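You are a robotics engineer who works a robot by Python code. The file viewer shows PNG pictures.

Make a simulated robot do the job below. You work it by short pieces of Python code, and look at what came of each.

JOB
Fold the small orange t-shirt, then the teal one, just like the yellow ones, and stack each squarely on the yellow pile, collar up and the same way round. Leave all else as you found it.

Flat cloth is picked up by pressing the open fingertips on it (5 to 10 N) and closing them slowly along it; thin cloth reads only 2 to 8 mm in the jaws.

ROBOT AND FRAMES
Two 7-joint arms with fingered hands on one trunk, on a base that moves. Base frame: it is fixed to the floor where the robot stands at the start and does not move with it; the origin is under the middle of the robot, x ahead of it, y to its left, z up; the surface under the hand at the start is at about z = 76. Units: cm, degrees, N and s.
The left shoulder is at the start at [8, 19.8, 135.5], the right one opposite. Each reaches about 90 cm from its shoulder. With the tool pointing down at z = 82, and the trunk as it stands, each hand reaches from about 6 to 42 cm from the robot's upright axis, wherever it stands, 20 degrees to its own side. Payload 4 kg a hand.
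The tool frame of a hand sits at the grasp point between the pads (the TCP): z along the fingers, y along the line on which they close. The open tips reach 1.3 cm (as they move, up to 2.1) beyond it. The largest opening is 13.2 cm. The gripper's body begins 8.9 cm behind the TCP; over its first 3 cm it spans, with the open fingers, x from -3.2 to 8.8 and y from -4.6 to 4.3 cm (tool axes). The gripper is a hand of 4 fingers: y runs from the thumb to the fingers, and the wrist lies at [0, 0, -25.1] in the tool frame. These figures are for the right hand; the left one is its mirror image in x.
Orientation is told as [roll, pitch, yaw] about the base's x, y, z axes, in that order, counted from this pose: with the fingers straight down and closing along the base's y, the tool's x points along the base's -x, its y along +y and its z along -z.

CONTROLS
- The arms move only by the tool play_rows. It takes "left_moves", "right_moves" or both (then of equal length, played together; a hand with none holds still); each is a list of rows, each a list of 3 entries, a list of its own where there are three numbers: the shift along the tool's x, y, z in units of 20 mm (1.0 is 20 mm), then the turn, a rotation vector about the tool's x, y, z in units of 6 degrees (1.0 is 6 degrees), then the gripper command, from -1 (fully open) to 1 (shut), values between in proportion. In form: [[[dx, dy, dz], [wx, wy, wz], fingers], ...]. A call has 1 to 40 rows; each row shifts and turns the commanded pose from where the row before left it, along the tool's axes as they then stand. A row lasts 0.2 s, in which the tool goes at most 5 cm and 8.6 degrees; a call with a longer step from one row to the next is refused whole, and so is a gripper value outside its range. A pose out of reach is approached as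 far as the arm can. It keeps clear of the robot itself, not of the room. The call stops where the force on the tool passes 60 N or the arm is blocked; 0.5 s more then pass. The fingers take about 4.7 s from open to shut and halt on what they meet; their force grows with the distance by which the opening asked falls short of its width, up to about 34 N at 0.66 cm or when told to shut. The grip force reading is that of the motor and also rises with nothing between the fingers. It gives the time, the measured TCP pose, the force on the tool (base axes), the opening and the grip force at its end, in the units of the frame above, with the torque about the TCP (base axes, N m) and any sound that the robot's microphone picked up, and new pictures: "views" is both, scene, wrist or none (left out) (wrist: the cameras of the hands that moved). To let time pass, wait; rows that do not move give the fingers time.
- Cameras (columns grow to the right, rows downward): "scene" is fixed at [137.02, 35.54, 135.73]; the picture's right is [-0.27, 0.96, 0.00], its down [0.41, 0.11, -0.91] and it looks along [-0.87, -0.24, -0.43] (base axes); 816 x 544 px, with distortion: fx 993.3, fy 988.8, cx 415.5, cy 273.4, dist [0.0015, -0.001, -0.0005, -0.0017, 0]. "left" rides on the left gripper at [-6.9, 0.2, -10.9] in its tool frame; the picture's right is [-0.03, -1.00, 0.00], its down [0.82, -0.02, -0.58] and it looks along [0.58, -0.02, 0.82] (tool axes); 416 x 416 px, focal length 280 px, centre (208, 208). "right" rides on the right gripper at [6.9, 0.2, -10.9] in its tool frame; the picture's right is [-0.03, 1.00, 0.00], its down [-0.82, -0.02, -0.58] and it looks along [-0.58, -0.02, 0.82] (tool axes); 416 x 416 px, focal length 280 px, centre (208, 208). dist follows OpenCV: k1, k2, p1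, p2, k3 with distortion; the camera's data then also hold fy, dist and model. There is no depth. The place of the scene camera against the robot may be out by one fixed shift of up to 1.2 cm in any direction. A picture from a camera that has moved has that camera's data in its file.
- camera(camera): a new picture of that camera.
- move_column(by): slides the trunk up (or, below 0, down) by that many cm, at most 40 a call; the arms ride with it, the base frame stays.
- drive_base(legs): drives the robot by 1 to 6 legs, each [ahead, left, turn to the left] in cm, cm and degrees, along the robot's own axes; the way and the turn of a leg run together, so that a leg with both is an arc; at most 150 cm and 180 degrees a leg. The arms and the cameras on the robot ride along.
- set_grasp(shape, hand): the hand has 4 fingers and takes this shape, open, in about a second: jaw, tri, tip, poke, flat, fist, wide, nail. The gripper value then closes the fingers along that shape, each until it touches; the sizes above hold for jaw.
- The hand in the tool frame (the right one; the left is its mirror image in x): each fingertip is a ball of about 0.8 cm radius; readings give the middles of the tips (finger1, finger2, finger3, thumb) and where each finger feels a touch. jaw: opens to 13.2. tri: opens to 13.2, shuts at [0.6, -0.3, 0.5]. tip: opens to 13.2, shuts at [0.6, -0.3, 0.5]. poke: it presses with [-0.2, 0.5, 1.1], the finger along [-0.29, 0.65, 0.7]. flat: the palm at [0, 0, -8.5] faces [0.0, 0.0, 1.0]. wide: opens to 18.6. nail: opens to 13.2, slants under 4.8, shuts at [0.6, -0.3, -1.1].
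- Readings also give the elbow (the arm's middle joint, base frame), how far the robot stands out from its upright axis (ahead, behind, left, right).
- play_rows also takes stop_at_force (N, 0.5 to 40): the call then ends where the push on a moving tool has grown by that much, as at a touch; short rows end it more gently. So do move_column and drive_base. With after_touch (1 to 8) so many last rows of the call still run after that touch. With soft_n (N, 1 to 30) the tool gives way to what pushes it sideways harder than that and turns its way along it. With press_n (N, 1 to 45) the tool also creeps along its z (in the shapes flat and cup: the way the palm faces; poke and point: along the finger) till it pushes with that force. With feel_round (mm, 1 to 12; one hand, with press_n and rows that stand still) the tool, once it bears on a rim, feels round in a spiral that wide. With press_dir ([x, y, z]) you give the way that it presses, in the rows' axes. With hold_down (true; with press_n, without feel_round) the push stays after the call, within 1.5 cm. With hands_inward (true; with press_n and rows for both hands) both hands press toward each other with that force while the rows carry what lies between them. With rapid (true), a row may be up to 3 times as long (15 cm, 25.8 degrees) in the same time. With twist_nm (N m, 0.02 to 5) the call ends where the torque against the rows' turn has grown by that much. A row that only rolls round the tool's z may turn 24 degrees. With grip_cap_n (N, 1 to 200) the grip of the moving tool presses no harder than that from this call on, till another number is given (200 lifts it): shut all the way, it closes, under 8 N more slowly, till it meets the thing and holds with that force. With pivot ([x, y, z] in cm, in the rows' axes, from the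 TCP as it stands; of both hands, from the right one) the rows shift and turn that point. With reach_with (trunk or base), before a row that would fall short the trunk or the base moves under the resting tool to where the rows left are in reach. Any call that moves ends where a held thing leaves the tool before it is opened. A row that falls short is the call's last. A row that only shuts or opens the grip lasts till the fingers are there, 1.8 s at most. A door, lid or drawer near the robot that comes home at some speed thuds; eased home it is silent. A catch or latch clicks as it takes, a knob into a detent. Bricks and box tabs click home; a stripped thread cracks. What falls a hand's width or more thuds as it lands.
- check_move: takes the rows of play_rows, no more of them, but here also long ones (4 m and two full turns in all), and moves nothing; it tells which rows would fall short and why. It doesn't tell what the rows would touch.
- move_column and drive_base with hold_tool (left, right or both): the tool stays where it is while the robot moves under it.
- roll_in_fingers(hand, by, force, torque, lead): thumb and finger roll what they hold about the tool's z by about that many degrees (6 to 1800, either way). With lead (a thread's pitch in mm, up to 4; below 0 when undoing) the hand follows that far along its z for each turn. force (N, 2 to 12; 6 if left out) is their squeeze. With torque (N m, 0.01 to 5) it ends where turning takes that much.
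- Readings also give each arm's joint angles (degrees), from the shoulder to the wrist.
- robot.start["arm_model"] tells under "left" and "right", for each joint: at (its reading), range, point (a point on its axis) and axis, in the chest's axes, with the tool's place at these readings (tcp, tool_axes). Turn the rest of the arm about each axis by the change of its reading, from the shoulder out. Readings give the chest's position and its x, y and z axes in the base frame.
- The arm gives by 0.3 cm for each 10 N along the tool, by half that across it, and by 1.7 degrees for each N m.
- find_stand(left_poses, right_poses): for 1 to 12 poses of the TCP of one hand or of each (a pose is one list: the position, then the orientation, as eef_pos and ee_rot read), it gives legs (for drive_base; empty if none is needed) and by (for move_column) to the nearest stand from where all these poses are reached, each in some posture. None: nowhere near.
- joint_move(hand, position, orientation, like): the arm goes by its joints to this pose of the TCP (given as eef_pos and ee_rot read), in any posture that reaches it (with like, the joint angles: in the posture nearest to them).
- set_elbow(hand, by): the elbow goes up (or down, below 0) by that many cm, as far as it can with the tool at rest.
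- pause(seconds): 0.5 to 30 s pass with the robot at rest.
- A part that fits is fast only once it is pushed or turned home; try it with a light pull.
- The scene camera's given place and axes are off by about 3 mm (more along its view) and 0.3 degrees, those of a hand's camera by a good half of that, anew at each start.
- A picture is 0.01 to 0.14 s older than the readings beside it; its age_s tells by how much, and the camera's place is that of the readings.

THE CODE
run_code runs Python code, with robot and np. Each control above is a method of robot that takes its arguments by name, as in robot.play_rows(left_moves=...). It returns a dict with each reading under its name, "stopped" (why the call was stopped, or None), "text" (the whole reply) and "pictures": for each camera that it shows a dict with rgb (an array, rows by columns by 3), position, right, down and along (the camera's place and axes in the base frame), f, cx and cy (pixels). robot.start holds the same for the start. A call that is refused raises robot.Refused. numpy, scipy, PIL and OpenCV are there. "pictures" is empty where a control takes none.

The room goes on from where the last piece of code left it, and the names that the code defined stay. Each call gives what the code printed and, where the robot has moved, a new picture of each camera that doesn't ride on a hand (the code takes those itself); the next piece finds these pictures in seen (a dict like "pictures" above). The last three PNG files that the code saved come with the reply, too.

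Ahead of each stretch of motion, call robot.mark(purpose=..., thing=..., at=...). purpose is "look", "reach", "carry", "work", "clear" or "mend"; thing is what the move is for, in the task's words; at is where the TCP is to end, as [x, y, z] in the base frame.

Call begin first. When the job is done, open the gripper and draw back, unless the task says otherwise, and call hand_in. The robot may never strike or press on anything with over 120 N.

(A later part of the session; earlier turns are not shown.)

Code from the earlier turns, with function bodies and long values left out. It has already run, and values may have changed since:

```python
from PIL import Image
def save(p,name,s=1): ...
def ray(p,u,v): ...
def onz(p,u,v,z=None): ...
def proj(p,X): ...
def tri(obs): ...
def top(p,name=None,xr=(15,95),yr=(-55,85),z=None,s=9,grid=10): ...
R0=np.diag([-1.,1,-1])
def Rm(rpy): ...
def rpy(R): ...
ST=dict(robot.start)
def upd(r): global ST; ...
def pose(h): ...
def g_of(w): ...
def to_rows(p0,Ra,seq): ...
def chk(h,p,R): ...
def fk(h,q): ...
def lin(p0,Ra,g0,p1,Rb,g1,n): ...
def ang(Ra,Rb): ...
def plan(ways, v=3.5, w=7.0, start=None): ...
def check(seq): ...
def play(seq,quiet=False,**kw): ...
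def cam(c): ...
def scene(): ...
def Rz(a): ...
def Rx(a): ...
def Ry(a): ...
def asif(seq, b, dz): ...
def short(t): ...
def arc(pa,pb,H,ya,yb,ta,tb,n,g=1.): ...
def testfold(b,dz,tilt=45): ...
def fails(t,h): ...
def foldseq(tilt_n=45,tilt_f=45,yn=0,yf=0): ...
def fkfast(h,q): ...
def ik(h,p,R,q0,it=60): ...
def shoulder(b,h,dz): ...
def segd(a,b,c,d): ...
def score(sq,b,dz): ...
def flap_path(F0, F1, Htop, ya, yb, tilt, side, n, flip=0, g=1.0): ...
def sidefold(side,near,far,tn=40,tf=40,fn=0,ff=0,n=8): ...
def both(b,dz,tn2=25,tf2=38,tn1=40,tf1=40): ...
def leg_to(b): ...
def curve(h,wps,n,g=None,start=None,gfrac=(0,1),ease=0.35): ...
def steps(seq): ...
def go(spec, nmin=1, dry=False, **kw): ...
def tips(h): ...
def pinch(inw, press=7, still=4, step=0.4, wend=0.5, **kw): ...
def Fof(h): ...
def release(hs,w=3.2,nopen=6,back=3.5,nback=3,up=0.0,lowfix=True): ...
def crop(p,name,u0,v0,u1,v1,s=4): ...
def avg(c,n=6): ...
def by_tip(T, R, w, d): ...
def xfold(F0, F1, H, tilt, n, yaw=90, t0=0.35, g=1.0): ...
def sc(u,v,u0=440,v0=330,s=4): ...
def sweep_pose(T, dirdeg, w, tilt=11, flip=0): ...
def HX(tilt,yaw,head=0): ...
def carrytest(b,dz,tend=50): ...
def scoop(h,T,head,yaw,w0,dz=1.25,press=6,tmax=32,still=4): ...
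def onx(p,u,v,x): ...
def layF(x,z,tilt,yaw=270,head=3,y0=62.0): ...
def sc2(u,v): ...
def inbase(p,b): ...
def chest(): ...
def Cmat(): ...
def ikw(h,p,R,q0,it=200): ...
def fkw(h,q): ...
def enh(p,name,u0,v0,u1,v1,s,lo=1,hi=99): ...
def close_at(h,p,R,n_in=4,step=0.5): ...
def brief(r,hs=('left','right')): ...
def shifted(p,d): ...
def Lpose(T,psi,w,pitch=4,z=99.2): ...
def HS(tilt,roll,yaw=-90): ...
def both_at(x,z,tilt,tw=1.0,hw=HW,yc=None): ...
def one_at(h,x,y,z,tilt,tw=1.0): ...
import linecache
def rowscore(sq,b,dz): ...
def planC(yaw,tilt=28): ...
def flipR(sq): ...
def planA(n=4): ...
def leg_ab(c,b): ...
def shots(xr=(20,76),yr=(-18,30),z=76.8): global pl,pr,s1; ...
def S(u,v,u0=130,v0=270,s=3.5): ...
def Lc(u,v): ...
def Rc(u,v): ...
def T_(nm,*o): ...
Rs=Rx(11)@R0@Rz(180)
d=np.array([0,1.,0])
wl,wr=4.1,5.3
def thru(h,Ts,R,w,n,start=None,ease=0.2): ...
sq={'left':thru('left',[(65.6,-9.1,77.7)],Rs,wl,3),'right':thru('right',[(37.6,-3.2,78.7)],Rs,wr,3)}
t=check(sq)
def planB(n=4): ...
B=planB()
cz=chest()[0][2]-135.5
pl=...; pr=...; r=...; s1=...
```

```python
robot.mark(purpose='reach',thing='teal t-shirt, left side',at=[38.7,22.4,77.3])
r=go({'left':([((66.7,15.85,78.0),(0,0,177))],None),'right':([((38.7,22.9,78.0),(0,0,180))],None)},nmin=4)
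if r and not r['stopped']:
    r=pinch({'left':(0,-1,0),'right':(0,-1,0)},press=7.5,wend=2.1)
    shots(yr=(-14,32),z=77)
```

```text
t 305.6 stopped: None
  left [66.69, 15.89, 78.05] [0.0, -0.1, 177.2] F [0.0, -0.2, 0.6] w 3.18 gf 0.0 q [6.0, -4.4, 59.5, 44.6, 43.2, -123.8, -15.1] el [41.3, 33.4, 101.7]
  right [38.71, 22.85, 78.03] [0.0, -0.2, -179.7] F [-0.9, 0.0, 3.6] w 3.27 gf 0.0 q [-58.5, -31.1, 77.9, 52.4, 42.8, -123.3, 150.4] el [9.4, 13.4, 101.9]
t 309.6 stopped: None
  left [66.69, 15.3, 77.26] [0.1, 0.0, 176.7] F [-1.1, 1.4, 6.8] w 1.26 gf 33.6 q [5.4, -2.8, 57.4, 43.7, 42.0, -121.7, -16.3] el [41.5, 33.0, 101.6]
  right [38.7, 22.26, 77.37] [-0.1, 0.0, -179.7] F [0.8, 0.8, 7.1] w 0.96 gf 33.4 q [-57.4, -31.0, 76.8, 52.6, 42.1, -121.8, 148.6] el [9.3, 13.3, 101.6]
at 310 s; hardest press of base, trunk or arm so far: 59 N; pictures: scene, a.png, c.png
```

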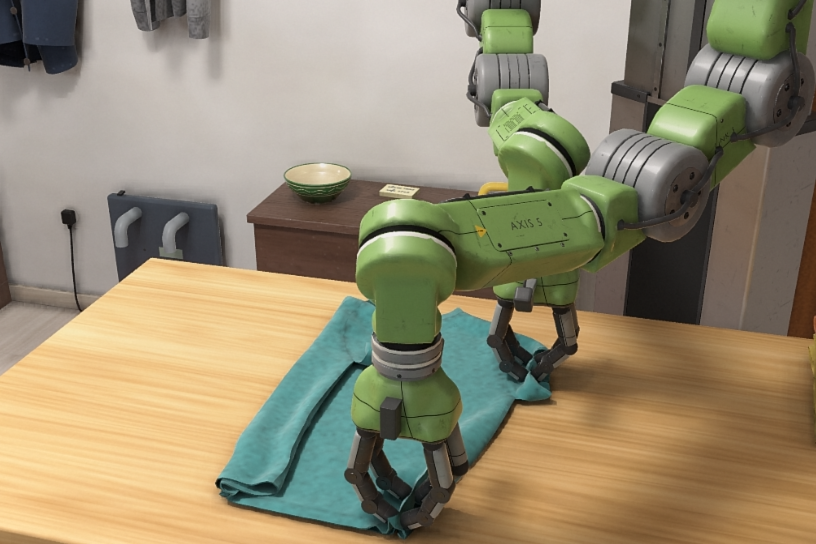

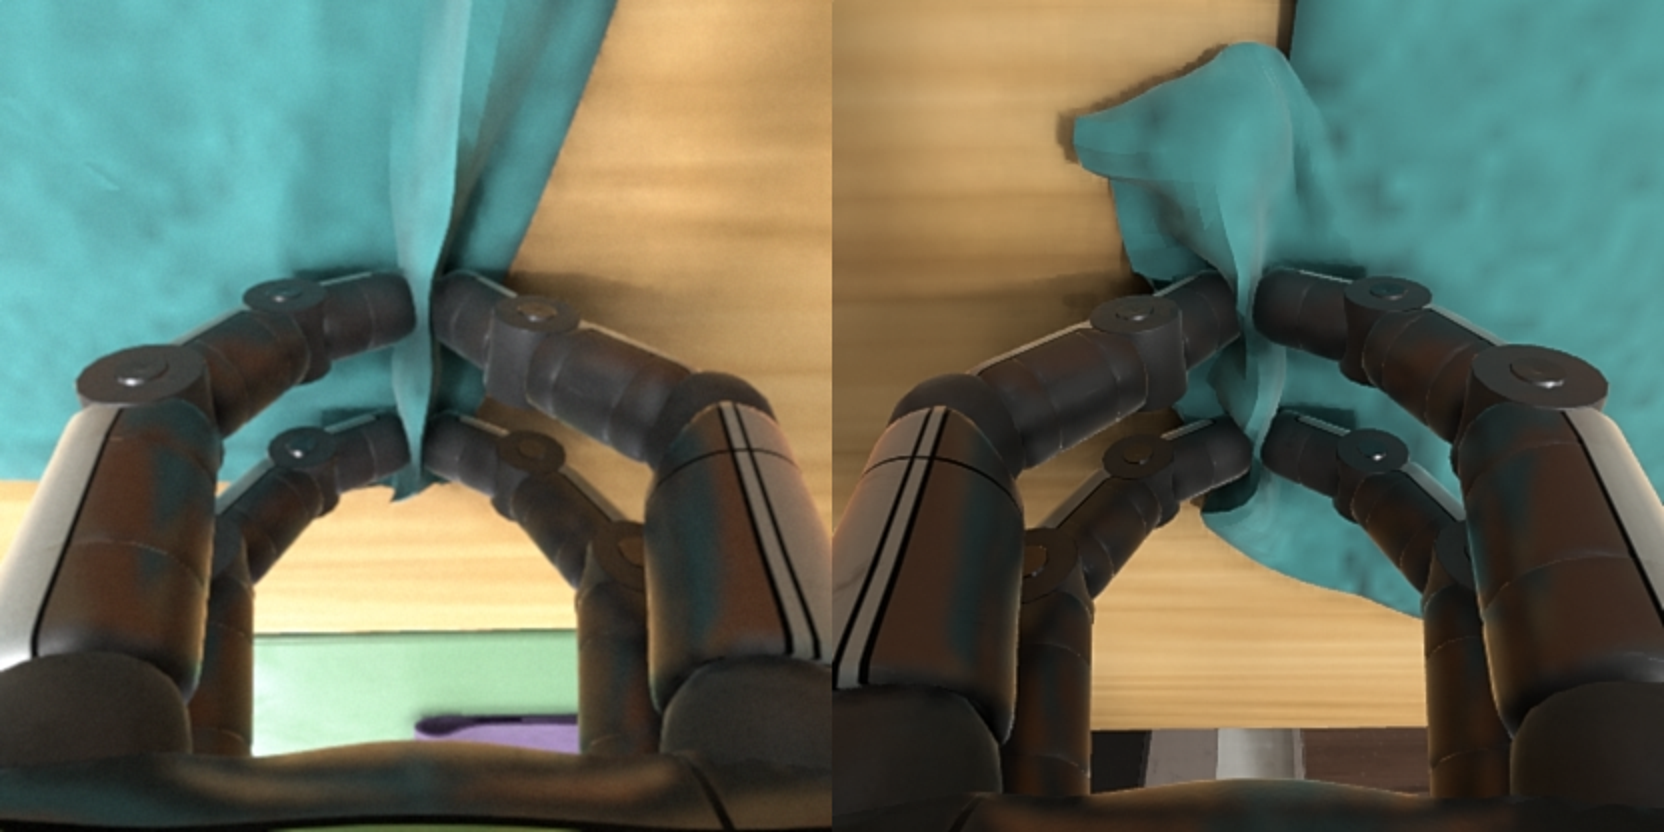

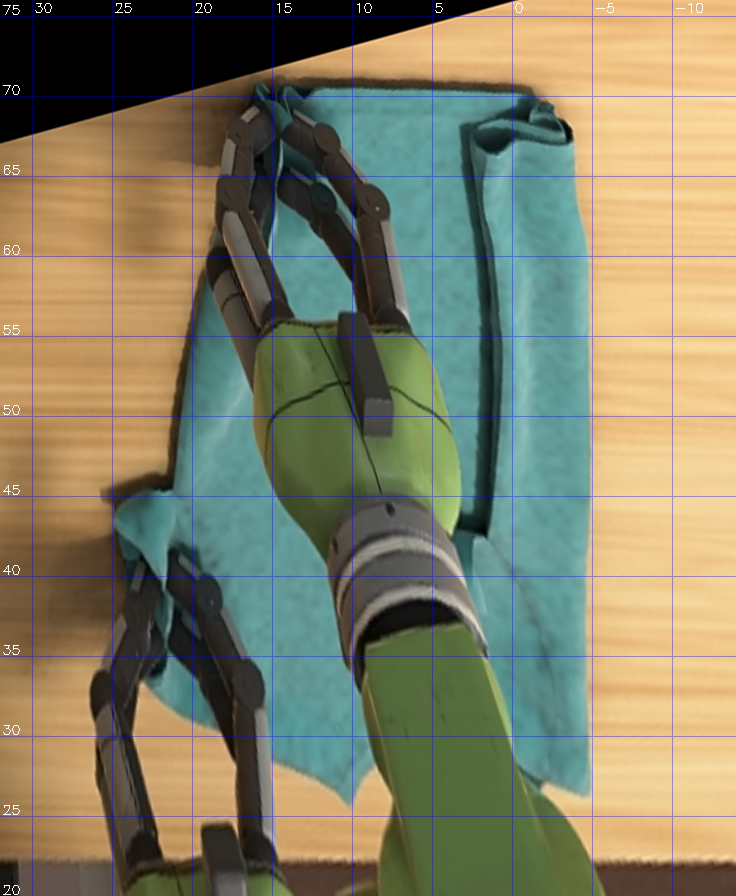

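```python
FN0=pose('right')[0]*[1,1,0]+[0,0,77.2]; FF0=pose('left')[0]*[1,1,0]+[0,0,77.1]
fb={'right':flap_path(FN0,(38.0,5.0,80.4),6.3,0,0,35,1,15,180),'left':flap_path(FF0,(66.6,11.5,79.0),1.2,-3,0,32,1,15,180)}
t=check(fb); print(steps(fb),short(t))
if 'every row' in t:
    robot.mark(purpose='work',thing='teal t-shirt, fold the left side',at=[38.0,4.7,80.8])
    r=play(fb); shots(yr=(-14,32),z=77)
```

```text
{'right': (np.float64(1.78), np.float64(2.33), 15), 'left': (np.float64(0.65), np.float64(2.26), 15)} every row is in reach
t 313.3 stopped: None
  right [37.85, 4.68, 80.57] [-34.6, -0.2, -179.9] F [3.0, -1.6, 3.0] w 0.96 gf 34.3 q [-8.9, -22.7, 78.2, 38.4, 87.9, -143.9, 122.0] el [11.6, 6.6, 102.9]
  left [66.58, 11.22, 78.99] [-31.8, -0.2, -179.8] F [-0.6, 0.5, 0.3] w 1.2 gf 34.1 q [-8.9, 40.0, 28.2, 12.2, 27.9, -132.3, 7.1] el [47.3, 20.5, 109.1]
at 313 s; hardest press of base, trunk or arm so far: 59 N; pictures: scene, a.png, c.png
```

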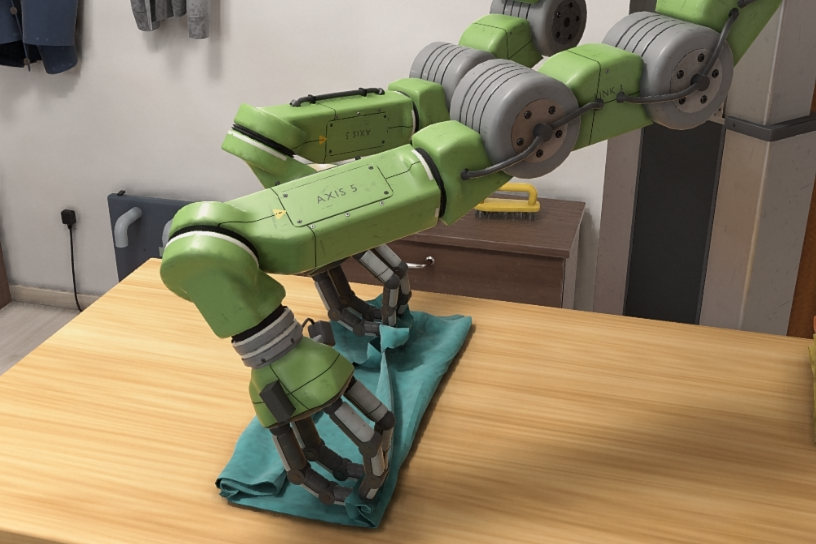

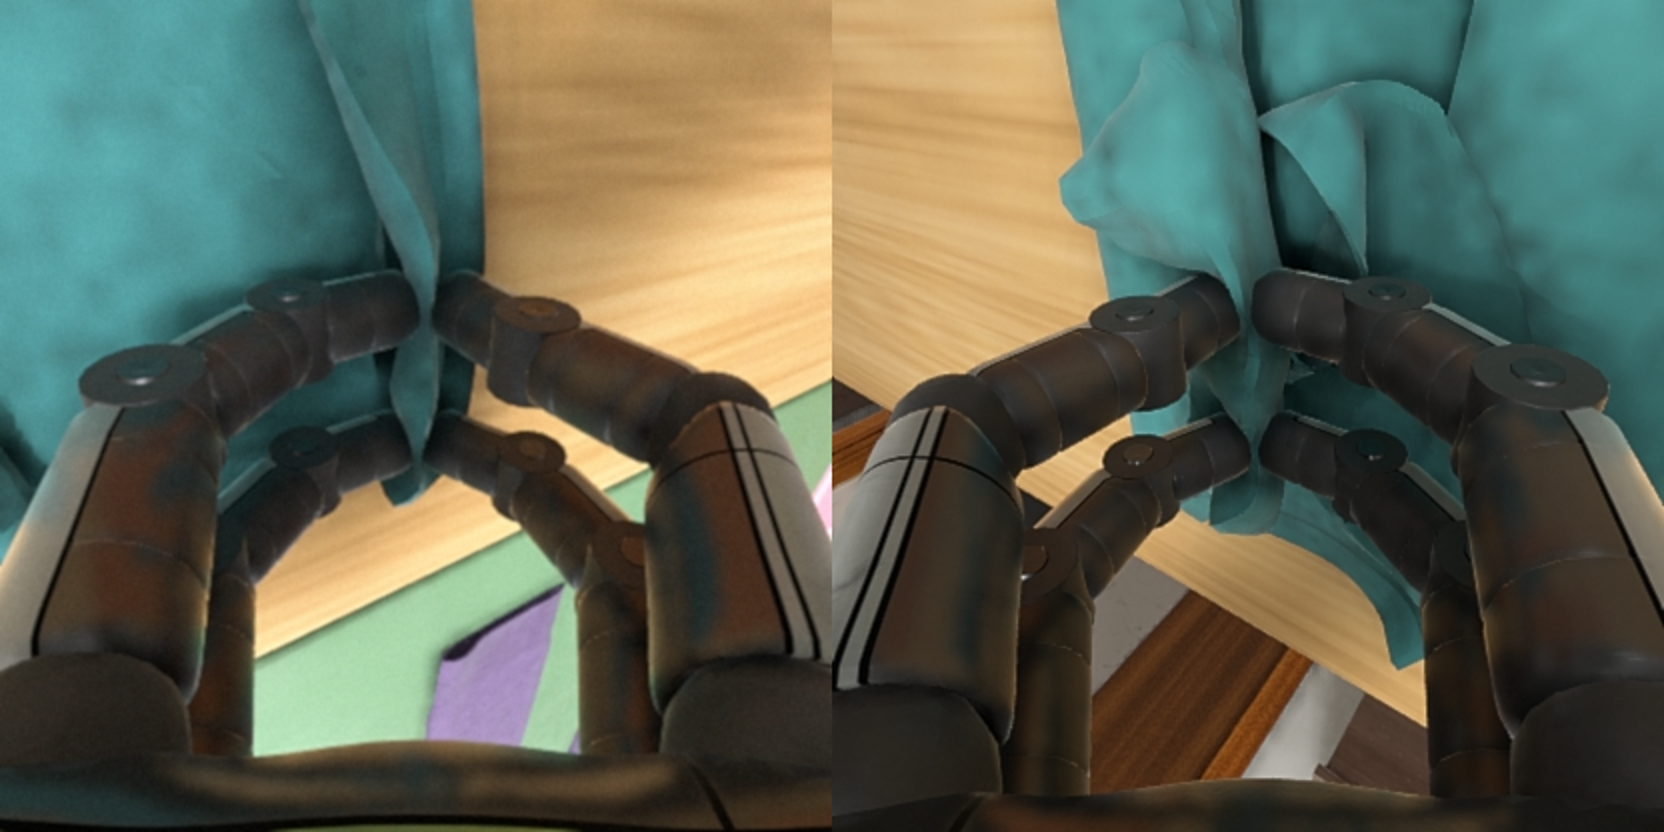

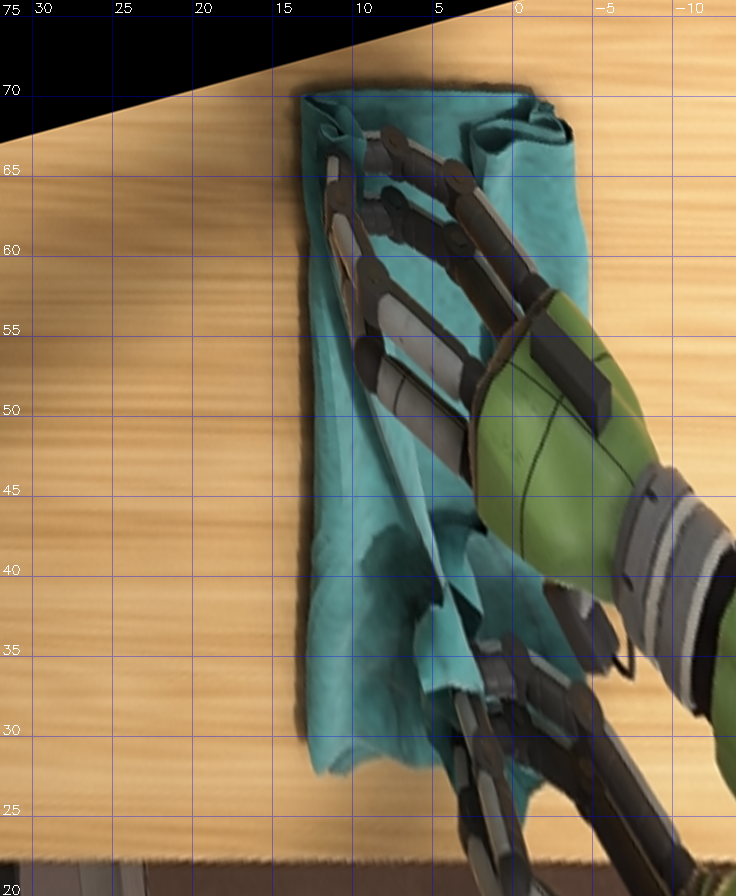

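```python
robot.mark(purpose='work',thing='teal t-shirt, smooth the left flap',at=[38.3,6.6,80.8])
pR,RR=pose('right');pL,RL=pose('left')
sq={'right':lin(pR,RR,1,pR+[0,1.5,-0.1],RR,1,2),'left':lin(pL,RL,1,pL+[0,0.3,0],RL,1,2)}
sq['right']+=curve('right',[((38.4,6.8,80.7),(0,0,180))],11,g=g_of(5.8),start=sq['right'][-1],gfrac=(0,0.95))
sq['left']+=curve('left',[((66.6,12.4,79.6),(0,0,180))],11,g=g_of(4.2),start=sq['left'][-1],gfrac=(0,0.8))
t=check(sq); print(steps(sq),short(t))
if 'every row' in t:
    r=play(sq); shots(yr=(-14,32),z=77); crop(s1,'b.png',200,280,520,540,3.5)
    print(tips('left').round(1),tips('right').round(1))
```

```text
{'right': (np.float64(0.75), np.float64(3.77), 13), 'left': (np.float64(0.15), np.float64(3.46), 13)} every row is in reach
t 316.5 stopped: None
  right [38.53, 6.8, 80.72] [-0.3, -0.2, 179.9] F [1.7, 0.7, 1.4] w 5.7 gf 0.1 q [-32.6, -33.6, 76.6, 62.9, 50.4, -134.6, 132.3] el [8.4, 10.9, 101.0]
  left [66.65, 12.45, 79.58] [-0.2, 0.2, 180.0] F [-0.2, -1.2, 0.0] w 4.08 gf 0.0 q [2.4, -0.5, 63.8, 35.6, 42.1, -122.4, -9.6] el [42.3, 31.4, 103.7]
[[64.8  9.6 78.9]
 [68.4  9.6 79. ]
 [68.4 15.4 79.1]
 [64.9 15.3 79. ]] [[40.3  3.1 80.1]
 [36.7  3.1 80.2]
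 [36.8 10.5 80.2]
 [40.4 10.4 80.2]]
at 316 s; hardest press of base, trunk or arm so far: 59 N; pictures: scene, a.png, c.png, b.png
```

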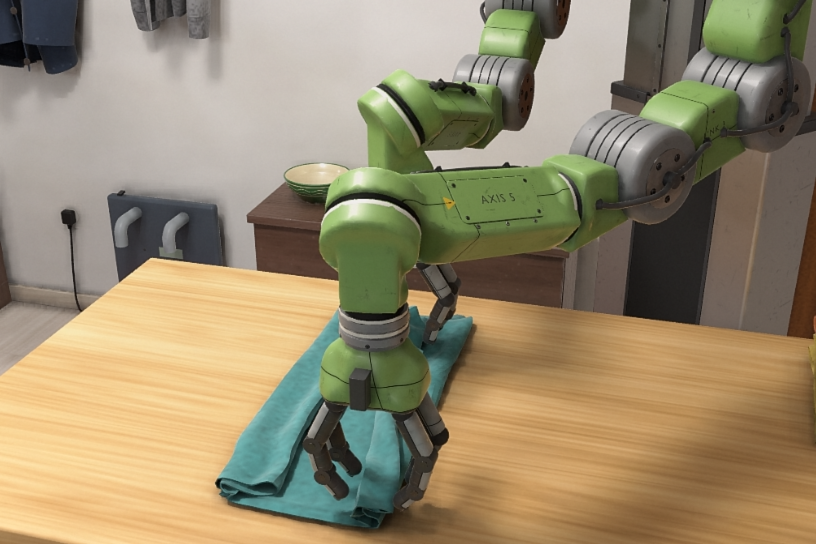

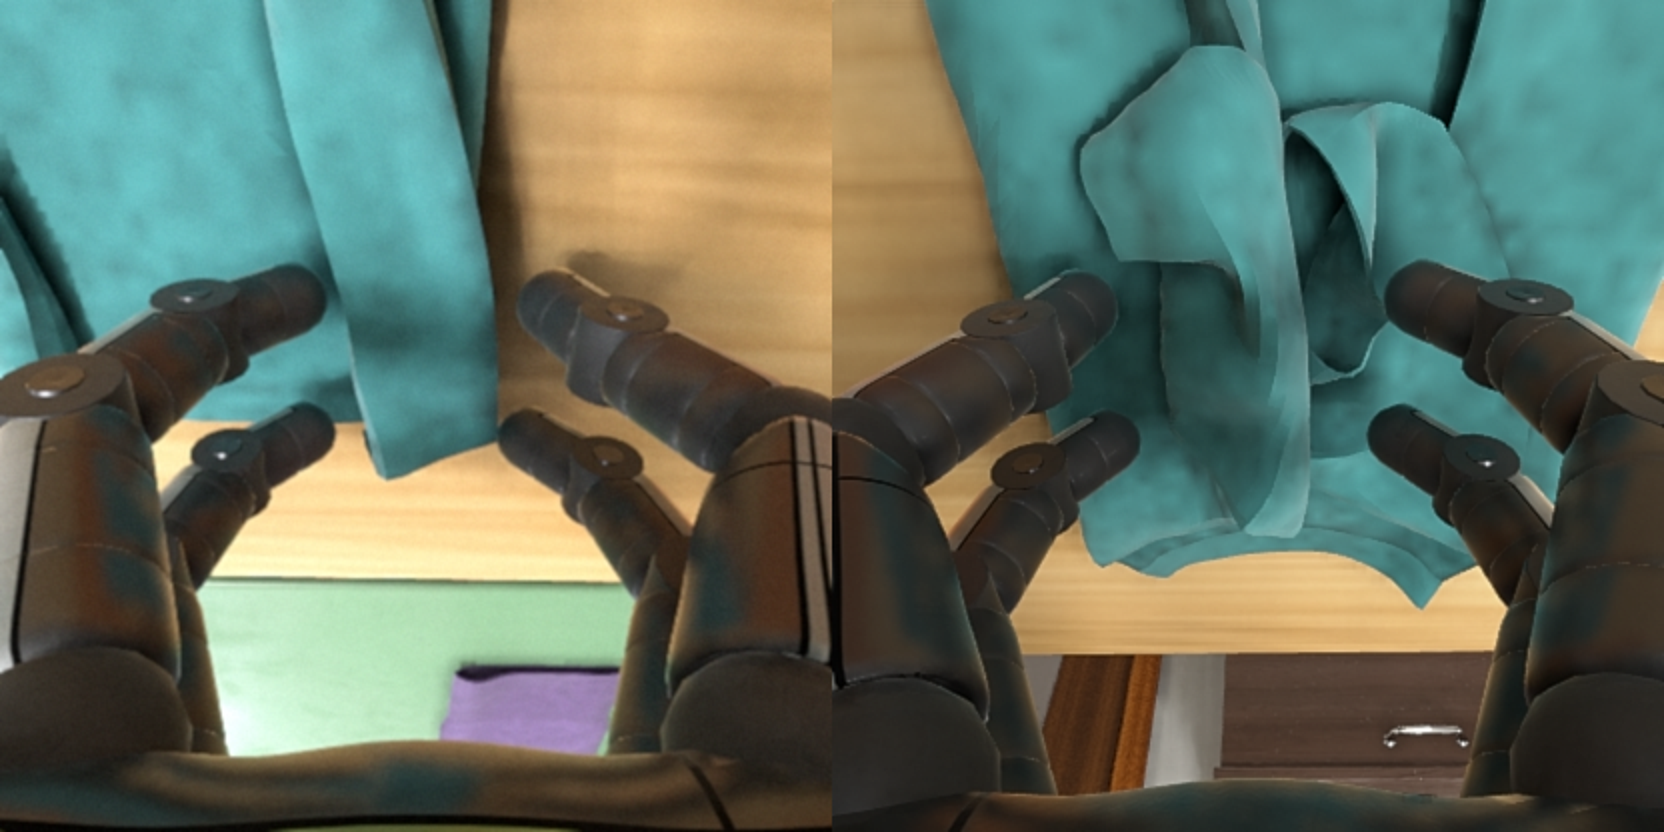

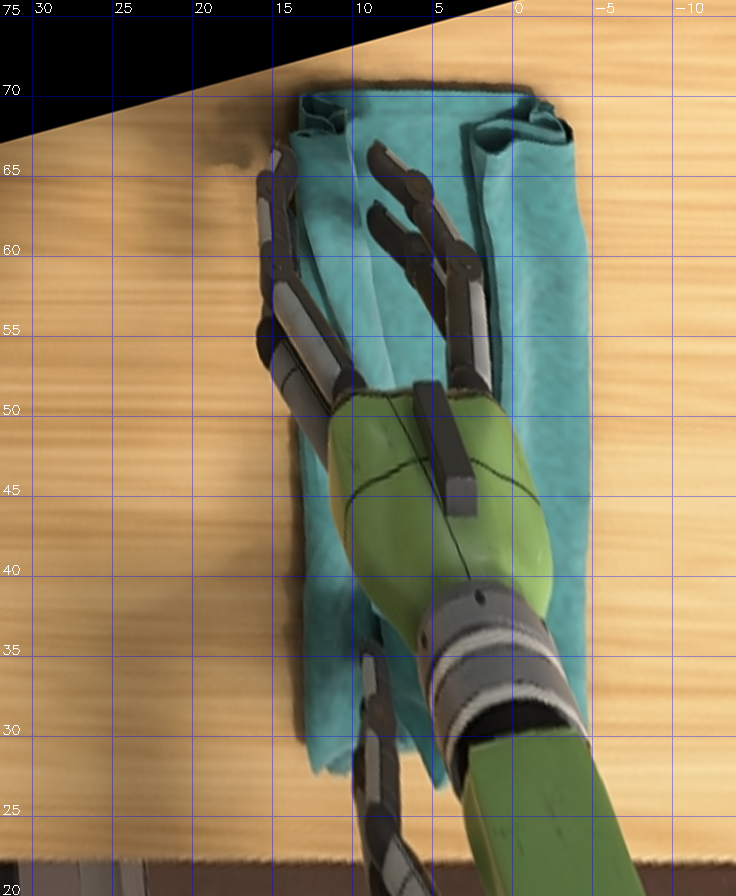

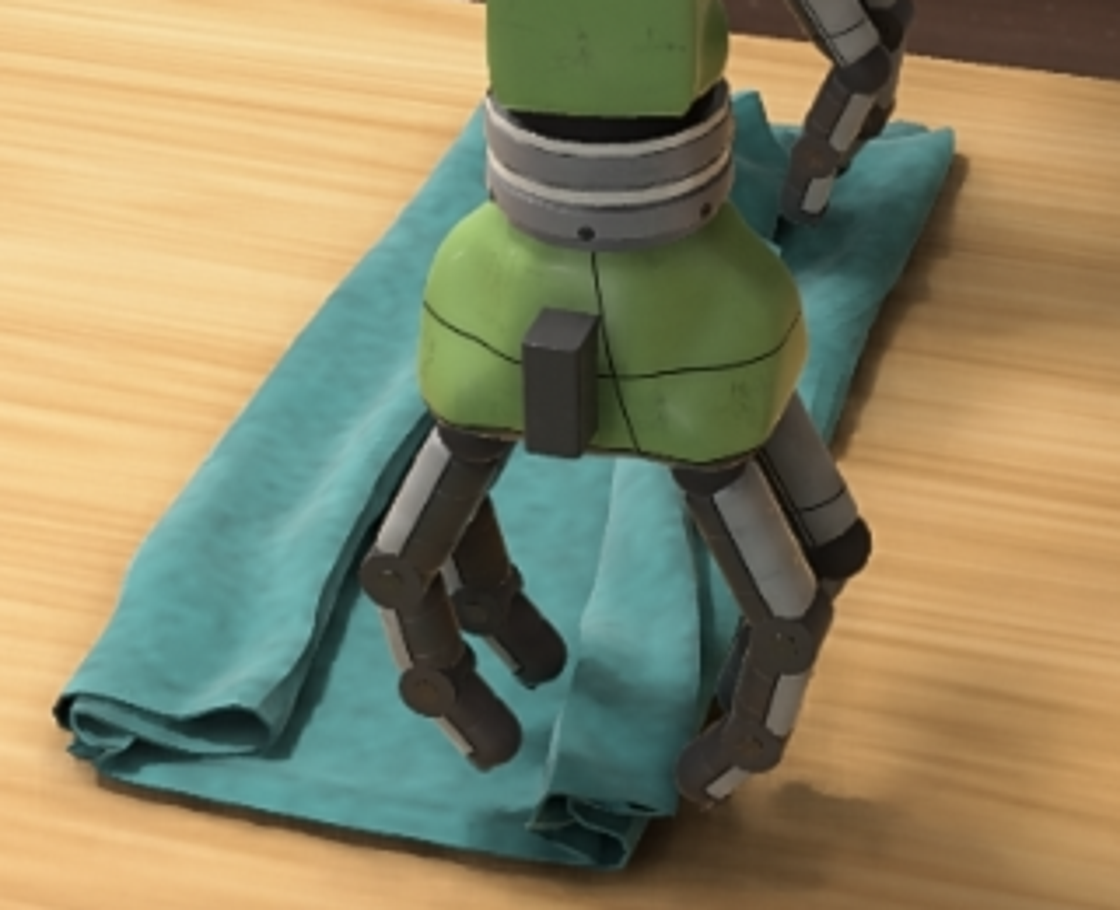

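```python
Rs=Rx(-11)@R0@Rz(180); d=np.array([0,-1.,0]); wl,wr=4.1,5.7
sq={'left':thru('left',[(66.8,16.0,77.7)],Rs,wl,3),'right':thru('right',[(39.0,11.9,79.6),(39.0,11.9,78.9)],Rs,wr,3)}
sq['left']+=thru('left',[(66.8,14.6,77.8),(66.8,12.4,78.5),(66.8,5.3,78.3)],Rs,wl,14,start=sq['left'][-1],ease=0.05)
sq['right']+=thru('right',[(39.0,8.5,79.0),(39.0,5,79.4),(39.0,-0.8,79.2)],Rs,wr,14,start=sq['right'][-1],ease=0.05)
sq['left']+=curve('left',[((66.8,1.5,81),None),((66.5,3,82.5),(0,0,-165))],4,g=g_of(3.6),start=sq['left'][-1],ease=0.1)
sq['right']+=curve('right',[((38.5,-5,82),None),((37,-3,83),(0,0,180))],4,g=g_of(7.5),start=sq['right'][-1],ease=0.1)
t=check(sq); print(steps(sq),short(t), np.round(score(sq,tuple(ST['robot x, y, heading']),chest()[0][2]-135.5),1))
if 'every row' in t:
    robot.mark(purpose='work',thing='teal t-shirt, smooth the left flap',at=[39,-4.3,80.4])
    r=play(sq); shots(yr=(-14,32),z=77); crop(s1,'b.png',200,280,520,540,3.5)
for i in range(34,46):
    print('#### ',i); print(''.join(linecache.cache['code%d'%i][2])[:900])
```

```text
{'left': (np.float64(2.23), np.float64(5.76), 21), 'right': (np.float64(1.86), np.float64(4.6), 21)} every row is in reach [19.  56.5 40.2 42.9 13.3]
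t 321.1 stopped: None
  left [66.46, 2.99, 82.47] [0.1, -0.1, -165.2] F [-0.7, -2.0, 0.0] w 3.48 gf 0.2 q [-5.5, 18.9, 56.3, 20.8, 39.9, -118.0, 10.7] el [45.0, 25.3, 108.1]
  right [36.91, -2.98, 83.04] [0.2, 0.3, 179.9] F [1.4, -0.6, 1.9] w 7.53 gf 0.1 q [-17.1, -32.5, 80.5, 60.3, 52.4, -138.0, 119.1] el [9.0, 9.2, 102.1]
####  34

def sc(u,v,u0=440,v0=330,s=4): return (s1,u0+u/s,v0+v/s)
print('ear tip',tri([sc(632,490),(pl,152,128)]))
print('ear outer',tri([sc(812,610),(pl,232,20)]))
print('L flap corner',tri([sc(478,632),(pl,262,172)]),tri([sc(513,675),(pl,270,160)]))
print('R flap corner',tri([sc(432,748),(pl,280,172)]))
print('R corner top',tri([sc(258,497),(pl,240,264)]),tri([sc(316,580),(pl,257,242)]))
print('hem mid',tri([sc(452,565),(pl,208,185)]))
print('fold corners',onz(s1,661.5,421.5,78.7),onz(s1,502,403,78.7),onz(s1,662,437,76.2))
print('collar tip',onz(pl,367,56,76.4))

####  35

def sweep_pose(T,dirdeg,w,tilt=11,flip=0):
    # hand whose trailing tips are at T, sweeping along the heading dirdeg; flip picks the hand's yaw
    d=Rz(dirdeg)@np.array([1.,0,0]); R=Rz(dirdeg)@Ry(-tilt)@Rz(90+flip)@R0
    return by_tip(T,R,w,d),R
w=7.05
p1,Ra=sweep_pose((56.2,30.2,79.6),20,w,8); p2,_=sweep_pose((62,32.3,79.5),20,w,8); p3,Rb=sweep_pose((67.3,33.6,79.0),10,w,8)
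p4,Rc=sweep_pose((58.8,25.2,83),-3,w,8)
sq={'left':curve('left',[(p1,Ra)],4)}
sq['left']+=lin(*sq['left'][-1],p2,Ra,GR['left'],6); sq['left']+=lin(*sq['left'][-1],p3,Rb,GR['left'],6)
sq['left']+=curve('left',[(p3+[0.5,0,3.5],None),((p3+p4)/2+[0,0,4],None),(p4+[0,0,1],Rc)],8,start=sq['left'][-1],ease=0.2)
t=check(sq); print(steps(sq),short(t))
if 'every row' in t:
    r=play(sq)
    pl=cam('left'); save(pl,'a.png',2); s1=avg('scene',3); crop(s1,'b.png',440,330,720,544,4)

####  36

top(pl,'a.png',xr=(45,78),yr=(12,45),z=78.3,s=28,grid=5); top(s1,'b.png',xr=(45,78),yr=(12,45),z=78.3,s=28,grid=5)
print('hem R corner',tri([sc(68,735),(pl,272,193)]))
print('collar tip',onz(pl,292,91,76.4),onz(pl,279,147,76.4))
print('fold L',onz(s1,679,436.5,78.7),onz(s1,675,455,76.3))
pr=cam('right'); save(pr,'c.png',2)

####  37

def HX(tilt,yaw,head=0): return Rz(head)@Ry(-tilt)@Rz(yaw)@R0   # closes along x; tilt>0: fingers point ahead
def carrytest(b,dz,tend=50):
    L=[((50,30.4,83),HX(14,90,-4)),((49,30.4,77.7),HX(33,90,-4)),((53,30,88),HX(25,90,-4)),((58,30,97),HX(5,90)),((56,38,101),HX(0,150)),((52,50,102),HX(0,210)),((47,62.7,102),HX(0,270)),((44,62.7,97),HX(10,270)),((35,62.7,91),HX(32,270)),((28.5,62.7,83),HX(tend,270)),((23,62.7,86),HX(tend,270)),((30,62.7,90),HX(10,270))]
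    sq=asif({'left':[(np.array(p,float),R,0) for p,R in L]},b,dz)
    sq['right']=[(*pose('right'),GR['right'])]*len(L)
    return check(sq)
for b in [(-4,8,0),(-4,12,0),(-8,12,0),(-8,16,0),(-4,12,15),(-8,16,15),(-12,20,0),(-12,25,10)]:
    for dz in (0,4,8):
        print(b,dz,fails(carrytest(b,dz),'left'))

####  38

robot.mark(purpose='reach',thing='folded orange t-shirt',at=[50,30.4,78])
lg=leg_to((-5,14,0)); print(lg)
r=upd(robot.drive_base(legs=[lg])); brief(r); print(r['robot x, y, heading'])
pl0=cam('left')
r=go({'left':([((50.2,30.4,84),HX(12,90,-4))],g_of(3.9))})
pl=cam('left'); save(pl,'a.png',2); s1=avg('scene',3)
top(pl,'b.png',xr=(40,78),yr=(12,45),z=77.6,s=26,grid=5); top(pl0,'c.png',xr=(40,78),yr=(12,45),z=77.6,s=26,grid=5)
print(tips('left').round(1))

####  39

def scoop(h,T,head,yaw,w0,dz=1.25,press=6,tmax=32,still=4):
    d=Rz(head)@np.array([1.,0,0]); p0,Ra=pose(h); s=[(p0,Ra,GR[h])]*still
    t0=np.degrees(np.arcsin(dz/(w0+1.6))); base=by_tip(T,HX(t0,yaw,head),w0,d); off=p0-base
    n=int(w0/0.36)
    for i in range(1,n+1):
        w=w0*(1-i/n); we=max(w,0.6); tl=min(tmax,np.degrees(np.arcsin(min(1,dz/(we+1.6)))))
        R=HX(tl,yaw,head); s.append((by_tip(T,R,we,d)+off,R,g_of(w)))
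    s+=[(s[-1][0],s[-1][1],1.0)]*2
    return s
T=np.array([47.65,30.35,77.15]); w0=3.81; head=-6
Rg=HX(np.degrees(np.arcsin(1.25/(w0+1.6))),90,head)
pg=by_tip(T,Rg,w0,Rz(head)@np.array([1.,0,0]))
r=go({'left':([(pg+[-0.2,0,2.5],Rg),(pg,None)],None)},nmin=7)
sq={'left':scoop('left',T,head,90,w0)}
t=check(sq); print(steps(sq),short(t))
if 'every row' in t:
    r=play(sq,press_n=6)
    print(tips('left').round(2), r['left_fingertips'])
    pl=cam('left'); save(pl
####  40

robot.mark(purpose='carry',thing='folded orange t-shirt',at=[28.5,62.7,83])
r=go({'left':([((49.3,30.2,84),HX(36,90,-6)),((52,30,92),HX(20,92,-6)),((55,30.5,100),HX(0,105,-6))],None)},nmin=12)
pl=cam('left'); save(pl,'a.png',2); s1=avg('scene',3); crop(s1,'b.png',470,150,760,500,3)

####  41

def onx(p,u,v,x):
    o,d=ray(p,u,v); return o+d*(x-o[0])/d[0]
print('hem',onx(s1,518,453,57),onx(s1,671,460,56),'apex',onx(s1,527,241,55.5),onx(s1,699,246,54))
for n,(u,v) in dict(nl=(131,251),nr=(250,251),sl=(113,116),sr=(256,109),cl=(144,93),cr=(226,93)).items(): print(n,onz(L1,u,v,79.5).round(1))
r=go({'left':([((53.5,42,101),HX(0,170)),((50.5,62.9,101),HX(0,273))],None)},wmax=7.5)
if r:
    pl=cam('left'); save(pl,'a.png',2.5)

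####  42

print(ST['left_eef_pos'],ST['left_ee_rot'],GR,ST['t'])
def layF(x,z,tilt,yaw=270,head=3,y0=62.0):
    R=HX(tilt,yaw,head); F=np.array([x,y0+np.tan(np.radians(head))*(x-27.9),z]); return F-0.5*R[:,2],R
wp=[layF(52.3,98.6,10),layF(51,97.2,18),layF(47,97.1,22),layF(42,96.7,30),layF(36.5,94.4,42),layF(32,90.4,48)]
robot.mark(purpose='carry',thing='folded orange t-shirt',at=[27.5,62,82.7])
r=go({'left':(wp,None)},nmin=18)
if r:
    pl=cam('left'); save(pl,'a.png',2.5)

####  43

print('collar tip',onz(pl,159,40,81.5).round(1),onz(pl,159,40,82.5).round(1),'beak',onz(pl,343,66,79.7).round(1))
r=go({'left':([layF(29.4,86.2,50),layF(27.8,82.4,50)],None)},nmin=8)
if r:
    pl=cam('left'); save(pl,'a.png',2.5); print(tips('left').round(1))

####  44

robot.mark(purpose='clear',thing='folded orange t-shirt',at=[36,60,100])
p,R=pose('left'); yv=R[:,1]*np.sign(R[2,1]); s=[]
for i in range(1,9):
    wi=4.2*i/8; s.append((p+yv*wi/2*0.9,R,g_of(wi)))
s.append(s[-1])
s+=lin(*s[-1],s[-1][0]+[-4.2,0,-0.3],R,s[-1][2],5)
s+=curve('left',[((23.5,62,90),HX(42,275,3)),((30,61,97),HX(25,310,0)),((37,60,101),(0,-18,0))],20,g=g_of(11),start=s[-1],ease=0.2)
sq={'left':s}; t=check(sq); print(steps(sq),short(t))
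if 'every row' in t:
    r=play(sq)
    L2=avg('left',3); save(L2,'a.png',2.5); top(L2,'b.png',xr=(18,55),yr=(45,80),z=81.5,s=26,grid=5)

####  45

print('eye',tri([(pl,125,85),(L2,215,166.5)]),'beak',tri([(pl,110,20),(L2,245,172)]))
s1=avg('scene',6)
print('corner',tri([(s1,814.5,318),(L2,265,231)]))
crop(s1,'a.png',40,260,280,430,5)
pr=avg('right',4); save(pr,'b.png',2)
at 321 s; hardest press of base, trunk or arm so far: 59 N; pictures: scene, a.png, c.png, b.png
```

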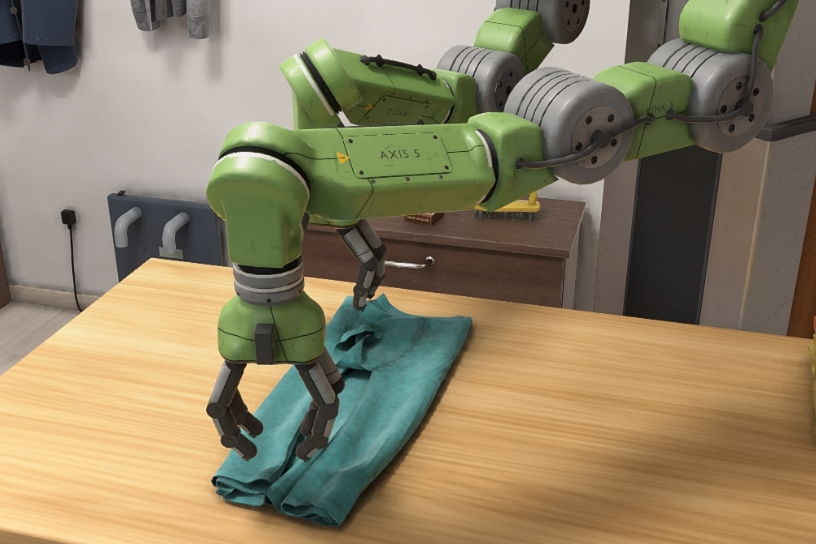

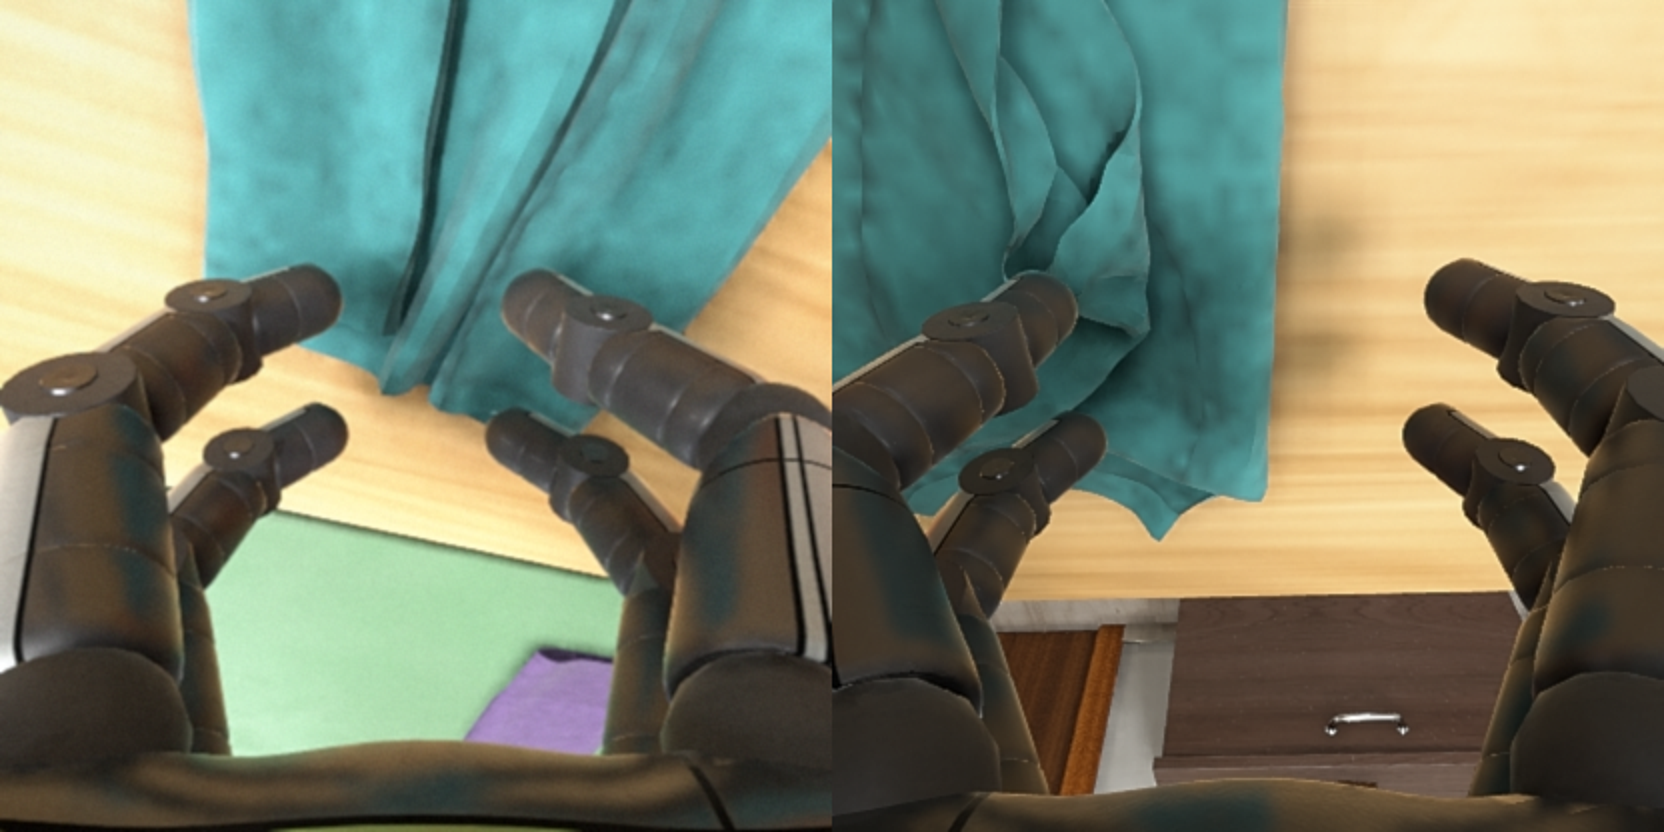

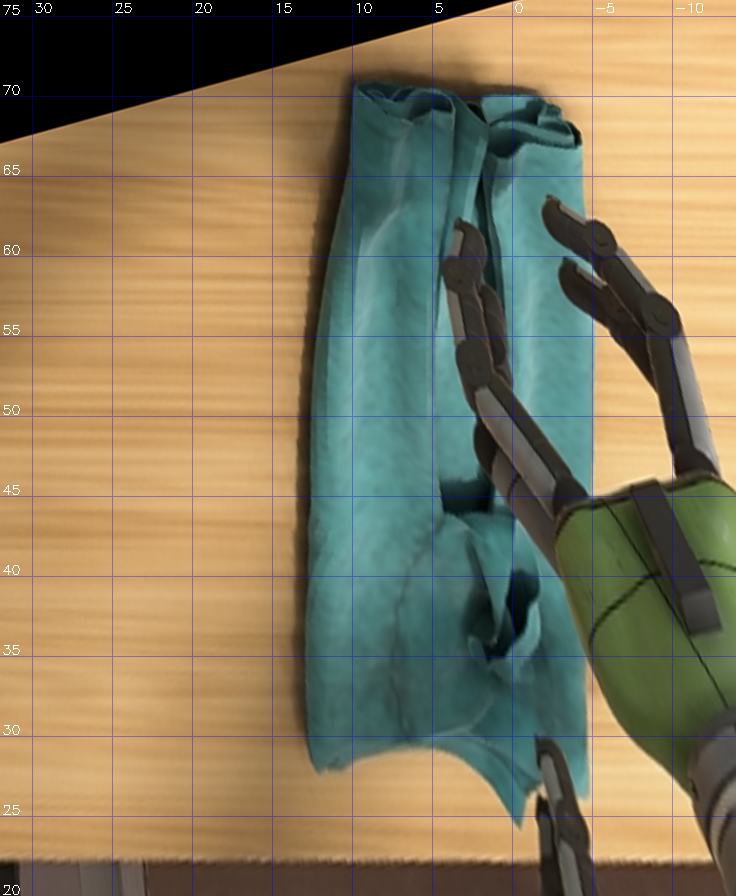

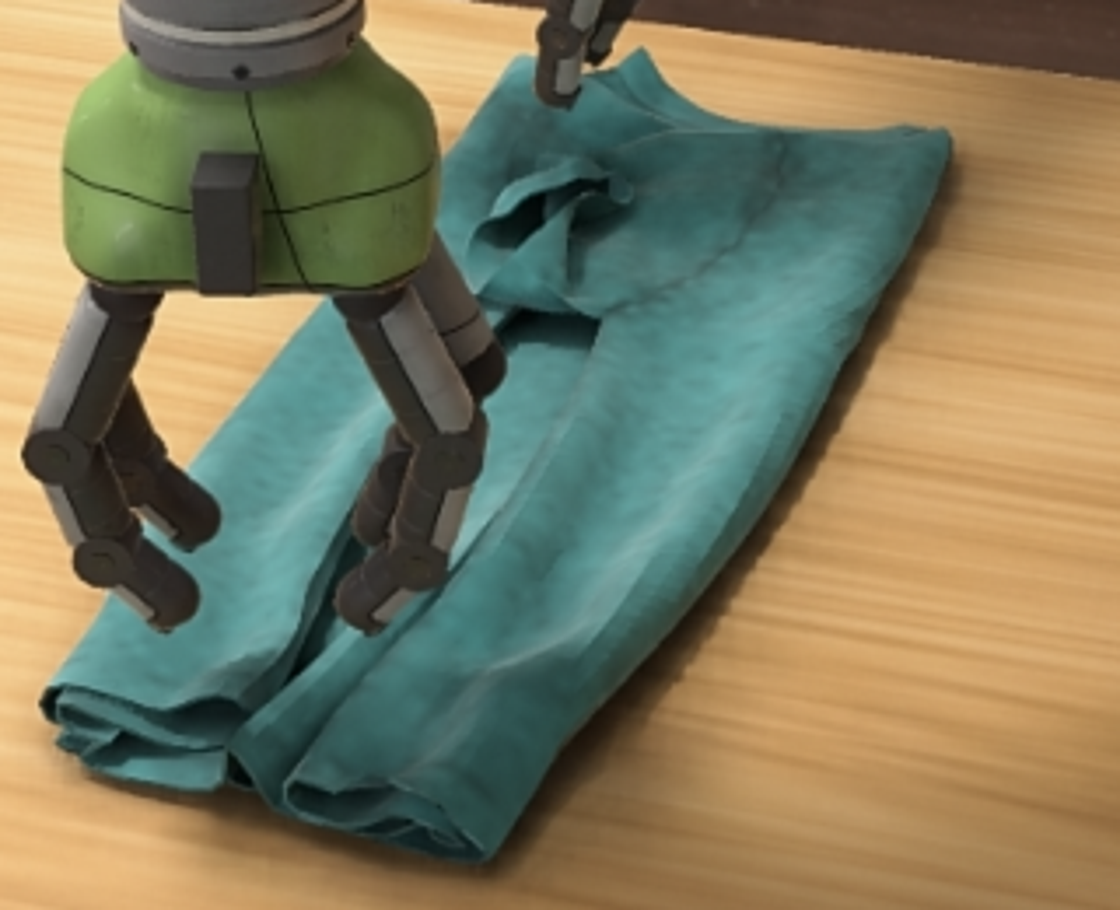

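```python
a=top(pl,None,xr=(56,76),yr=(-8,16),z=77.8,s=28,grid=2); b=top(pr,None,xr=(25,45),yr=(-8,16),z=79,s=28,grid=2)
Image.fromarray(np.hstack([a,b])).save('b.png')
def S(u,v,u0=200,v0=280,s=3.5): return (s1,u0+u/s,v0+v/s)
T_('rim',S(635,195),Rc(1005,272)); T_('rim2',S(570,157),Rc(1147,328)); T_('ridge',S(230,745),Lc(383,392)); T_('flap',S(288,788),Lc(432,402))
def planC(park,tilt=30):
    R=Rm((0,0,-90))
    L=[(np.array([66,4,84.]),Rm((0,0,-135)),0),(np.array([66.5,4.3,82.]),R,0),(np.array([66.5,4.3,77.8]),R,0)]+xfold((65.6,4.3,77.3),(31.5,4.6,80.6),13,tilt,8,yaw=-90)
    L+=[(np.array([33,4.6,82.]),R,0),(np.array([31,4.6,80.]),Ry(10)@R,0),(np.array([23,4.6,80.]),Ry(10)@R,0),(np.array([40,4.6,88.]),R,0),(np.array([47,4.4,78.]),Ry(13)@R,0),(np.array([49,4.4,78.]),Ry(32)@R,0)]
    Rr=[(np.array([30,-15,88.]),Rm((0,0,-170)),0)]+[(np.array(park),Rm((0,0,-170)),0)]*(len(L)-1)
    return {'left':L,'right':Rr}
b=tuple(ST['robot x, y, heading']); cz=chest()[0][2]-135.5
for dz in (-6,-4,-2):
    for park in ((14.4,-28.8,90.),(18,-27,90.)):
        print(dz,park,short(check(asif(planC(park),b,dz-cz))))
```

```text
rim [38.2  3.8 78.5] [0.11 0.11]
rim2 [35.9  0.4 78.1] [0.24 0.24]
ridge [69.6  2.6 78.3] [0.2 0.2]
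flap [69.9  4.3 77.5] [0.21 0.21]
-6 (14.4, -28.8, 90.0) every row is in reach
-6 (18, -27, 90.0) every row is in reach
-4 (14.4, -28.8, 90.0) every row is in reach
-4 (18, -27, 90.0) every row is in reach
-2 (14.4, -28.8, 90.0) every row is in reach
-2 (18, -27, 90.0) every row is in reach
at 321 s; hardest press of base, trunk or arm so far: 59 N; pictures: scene, b.png
```

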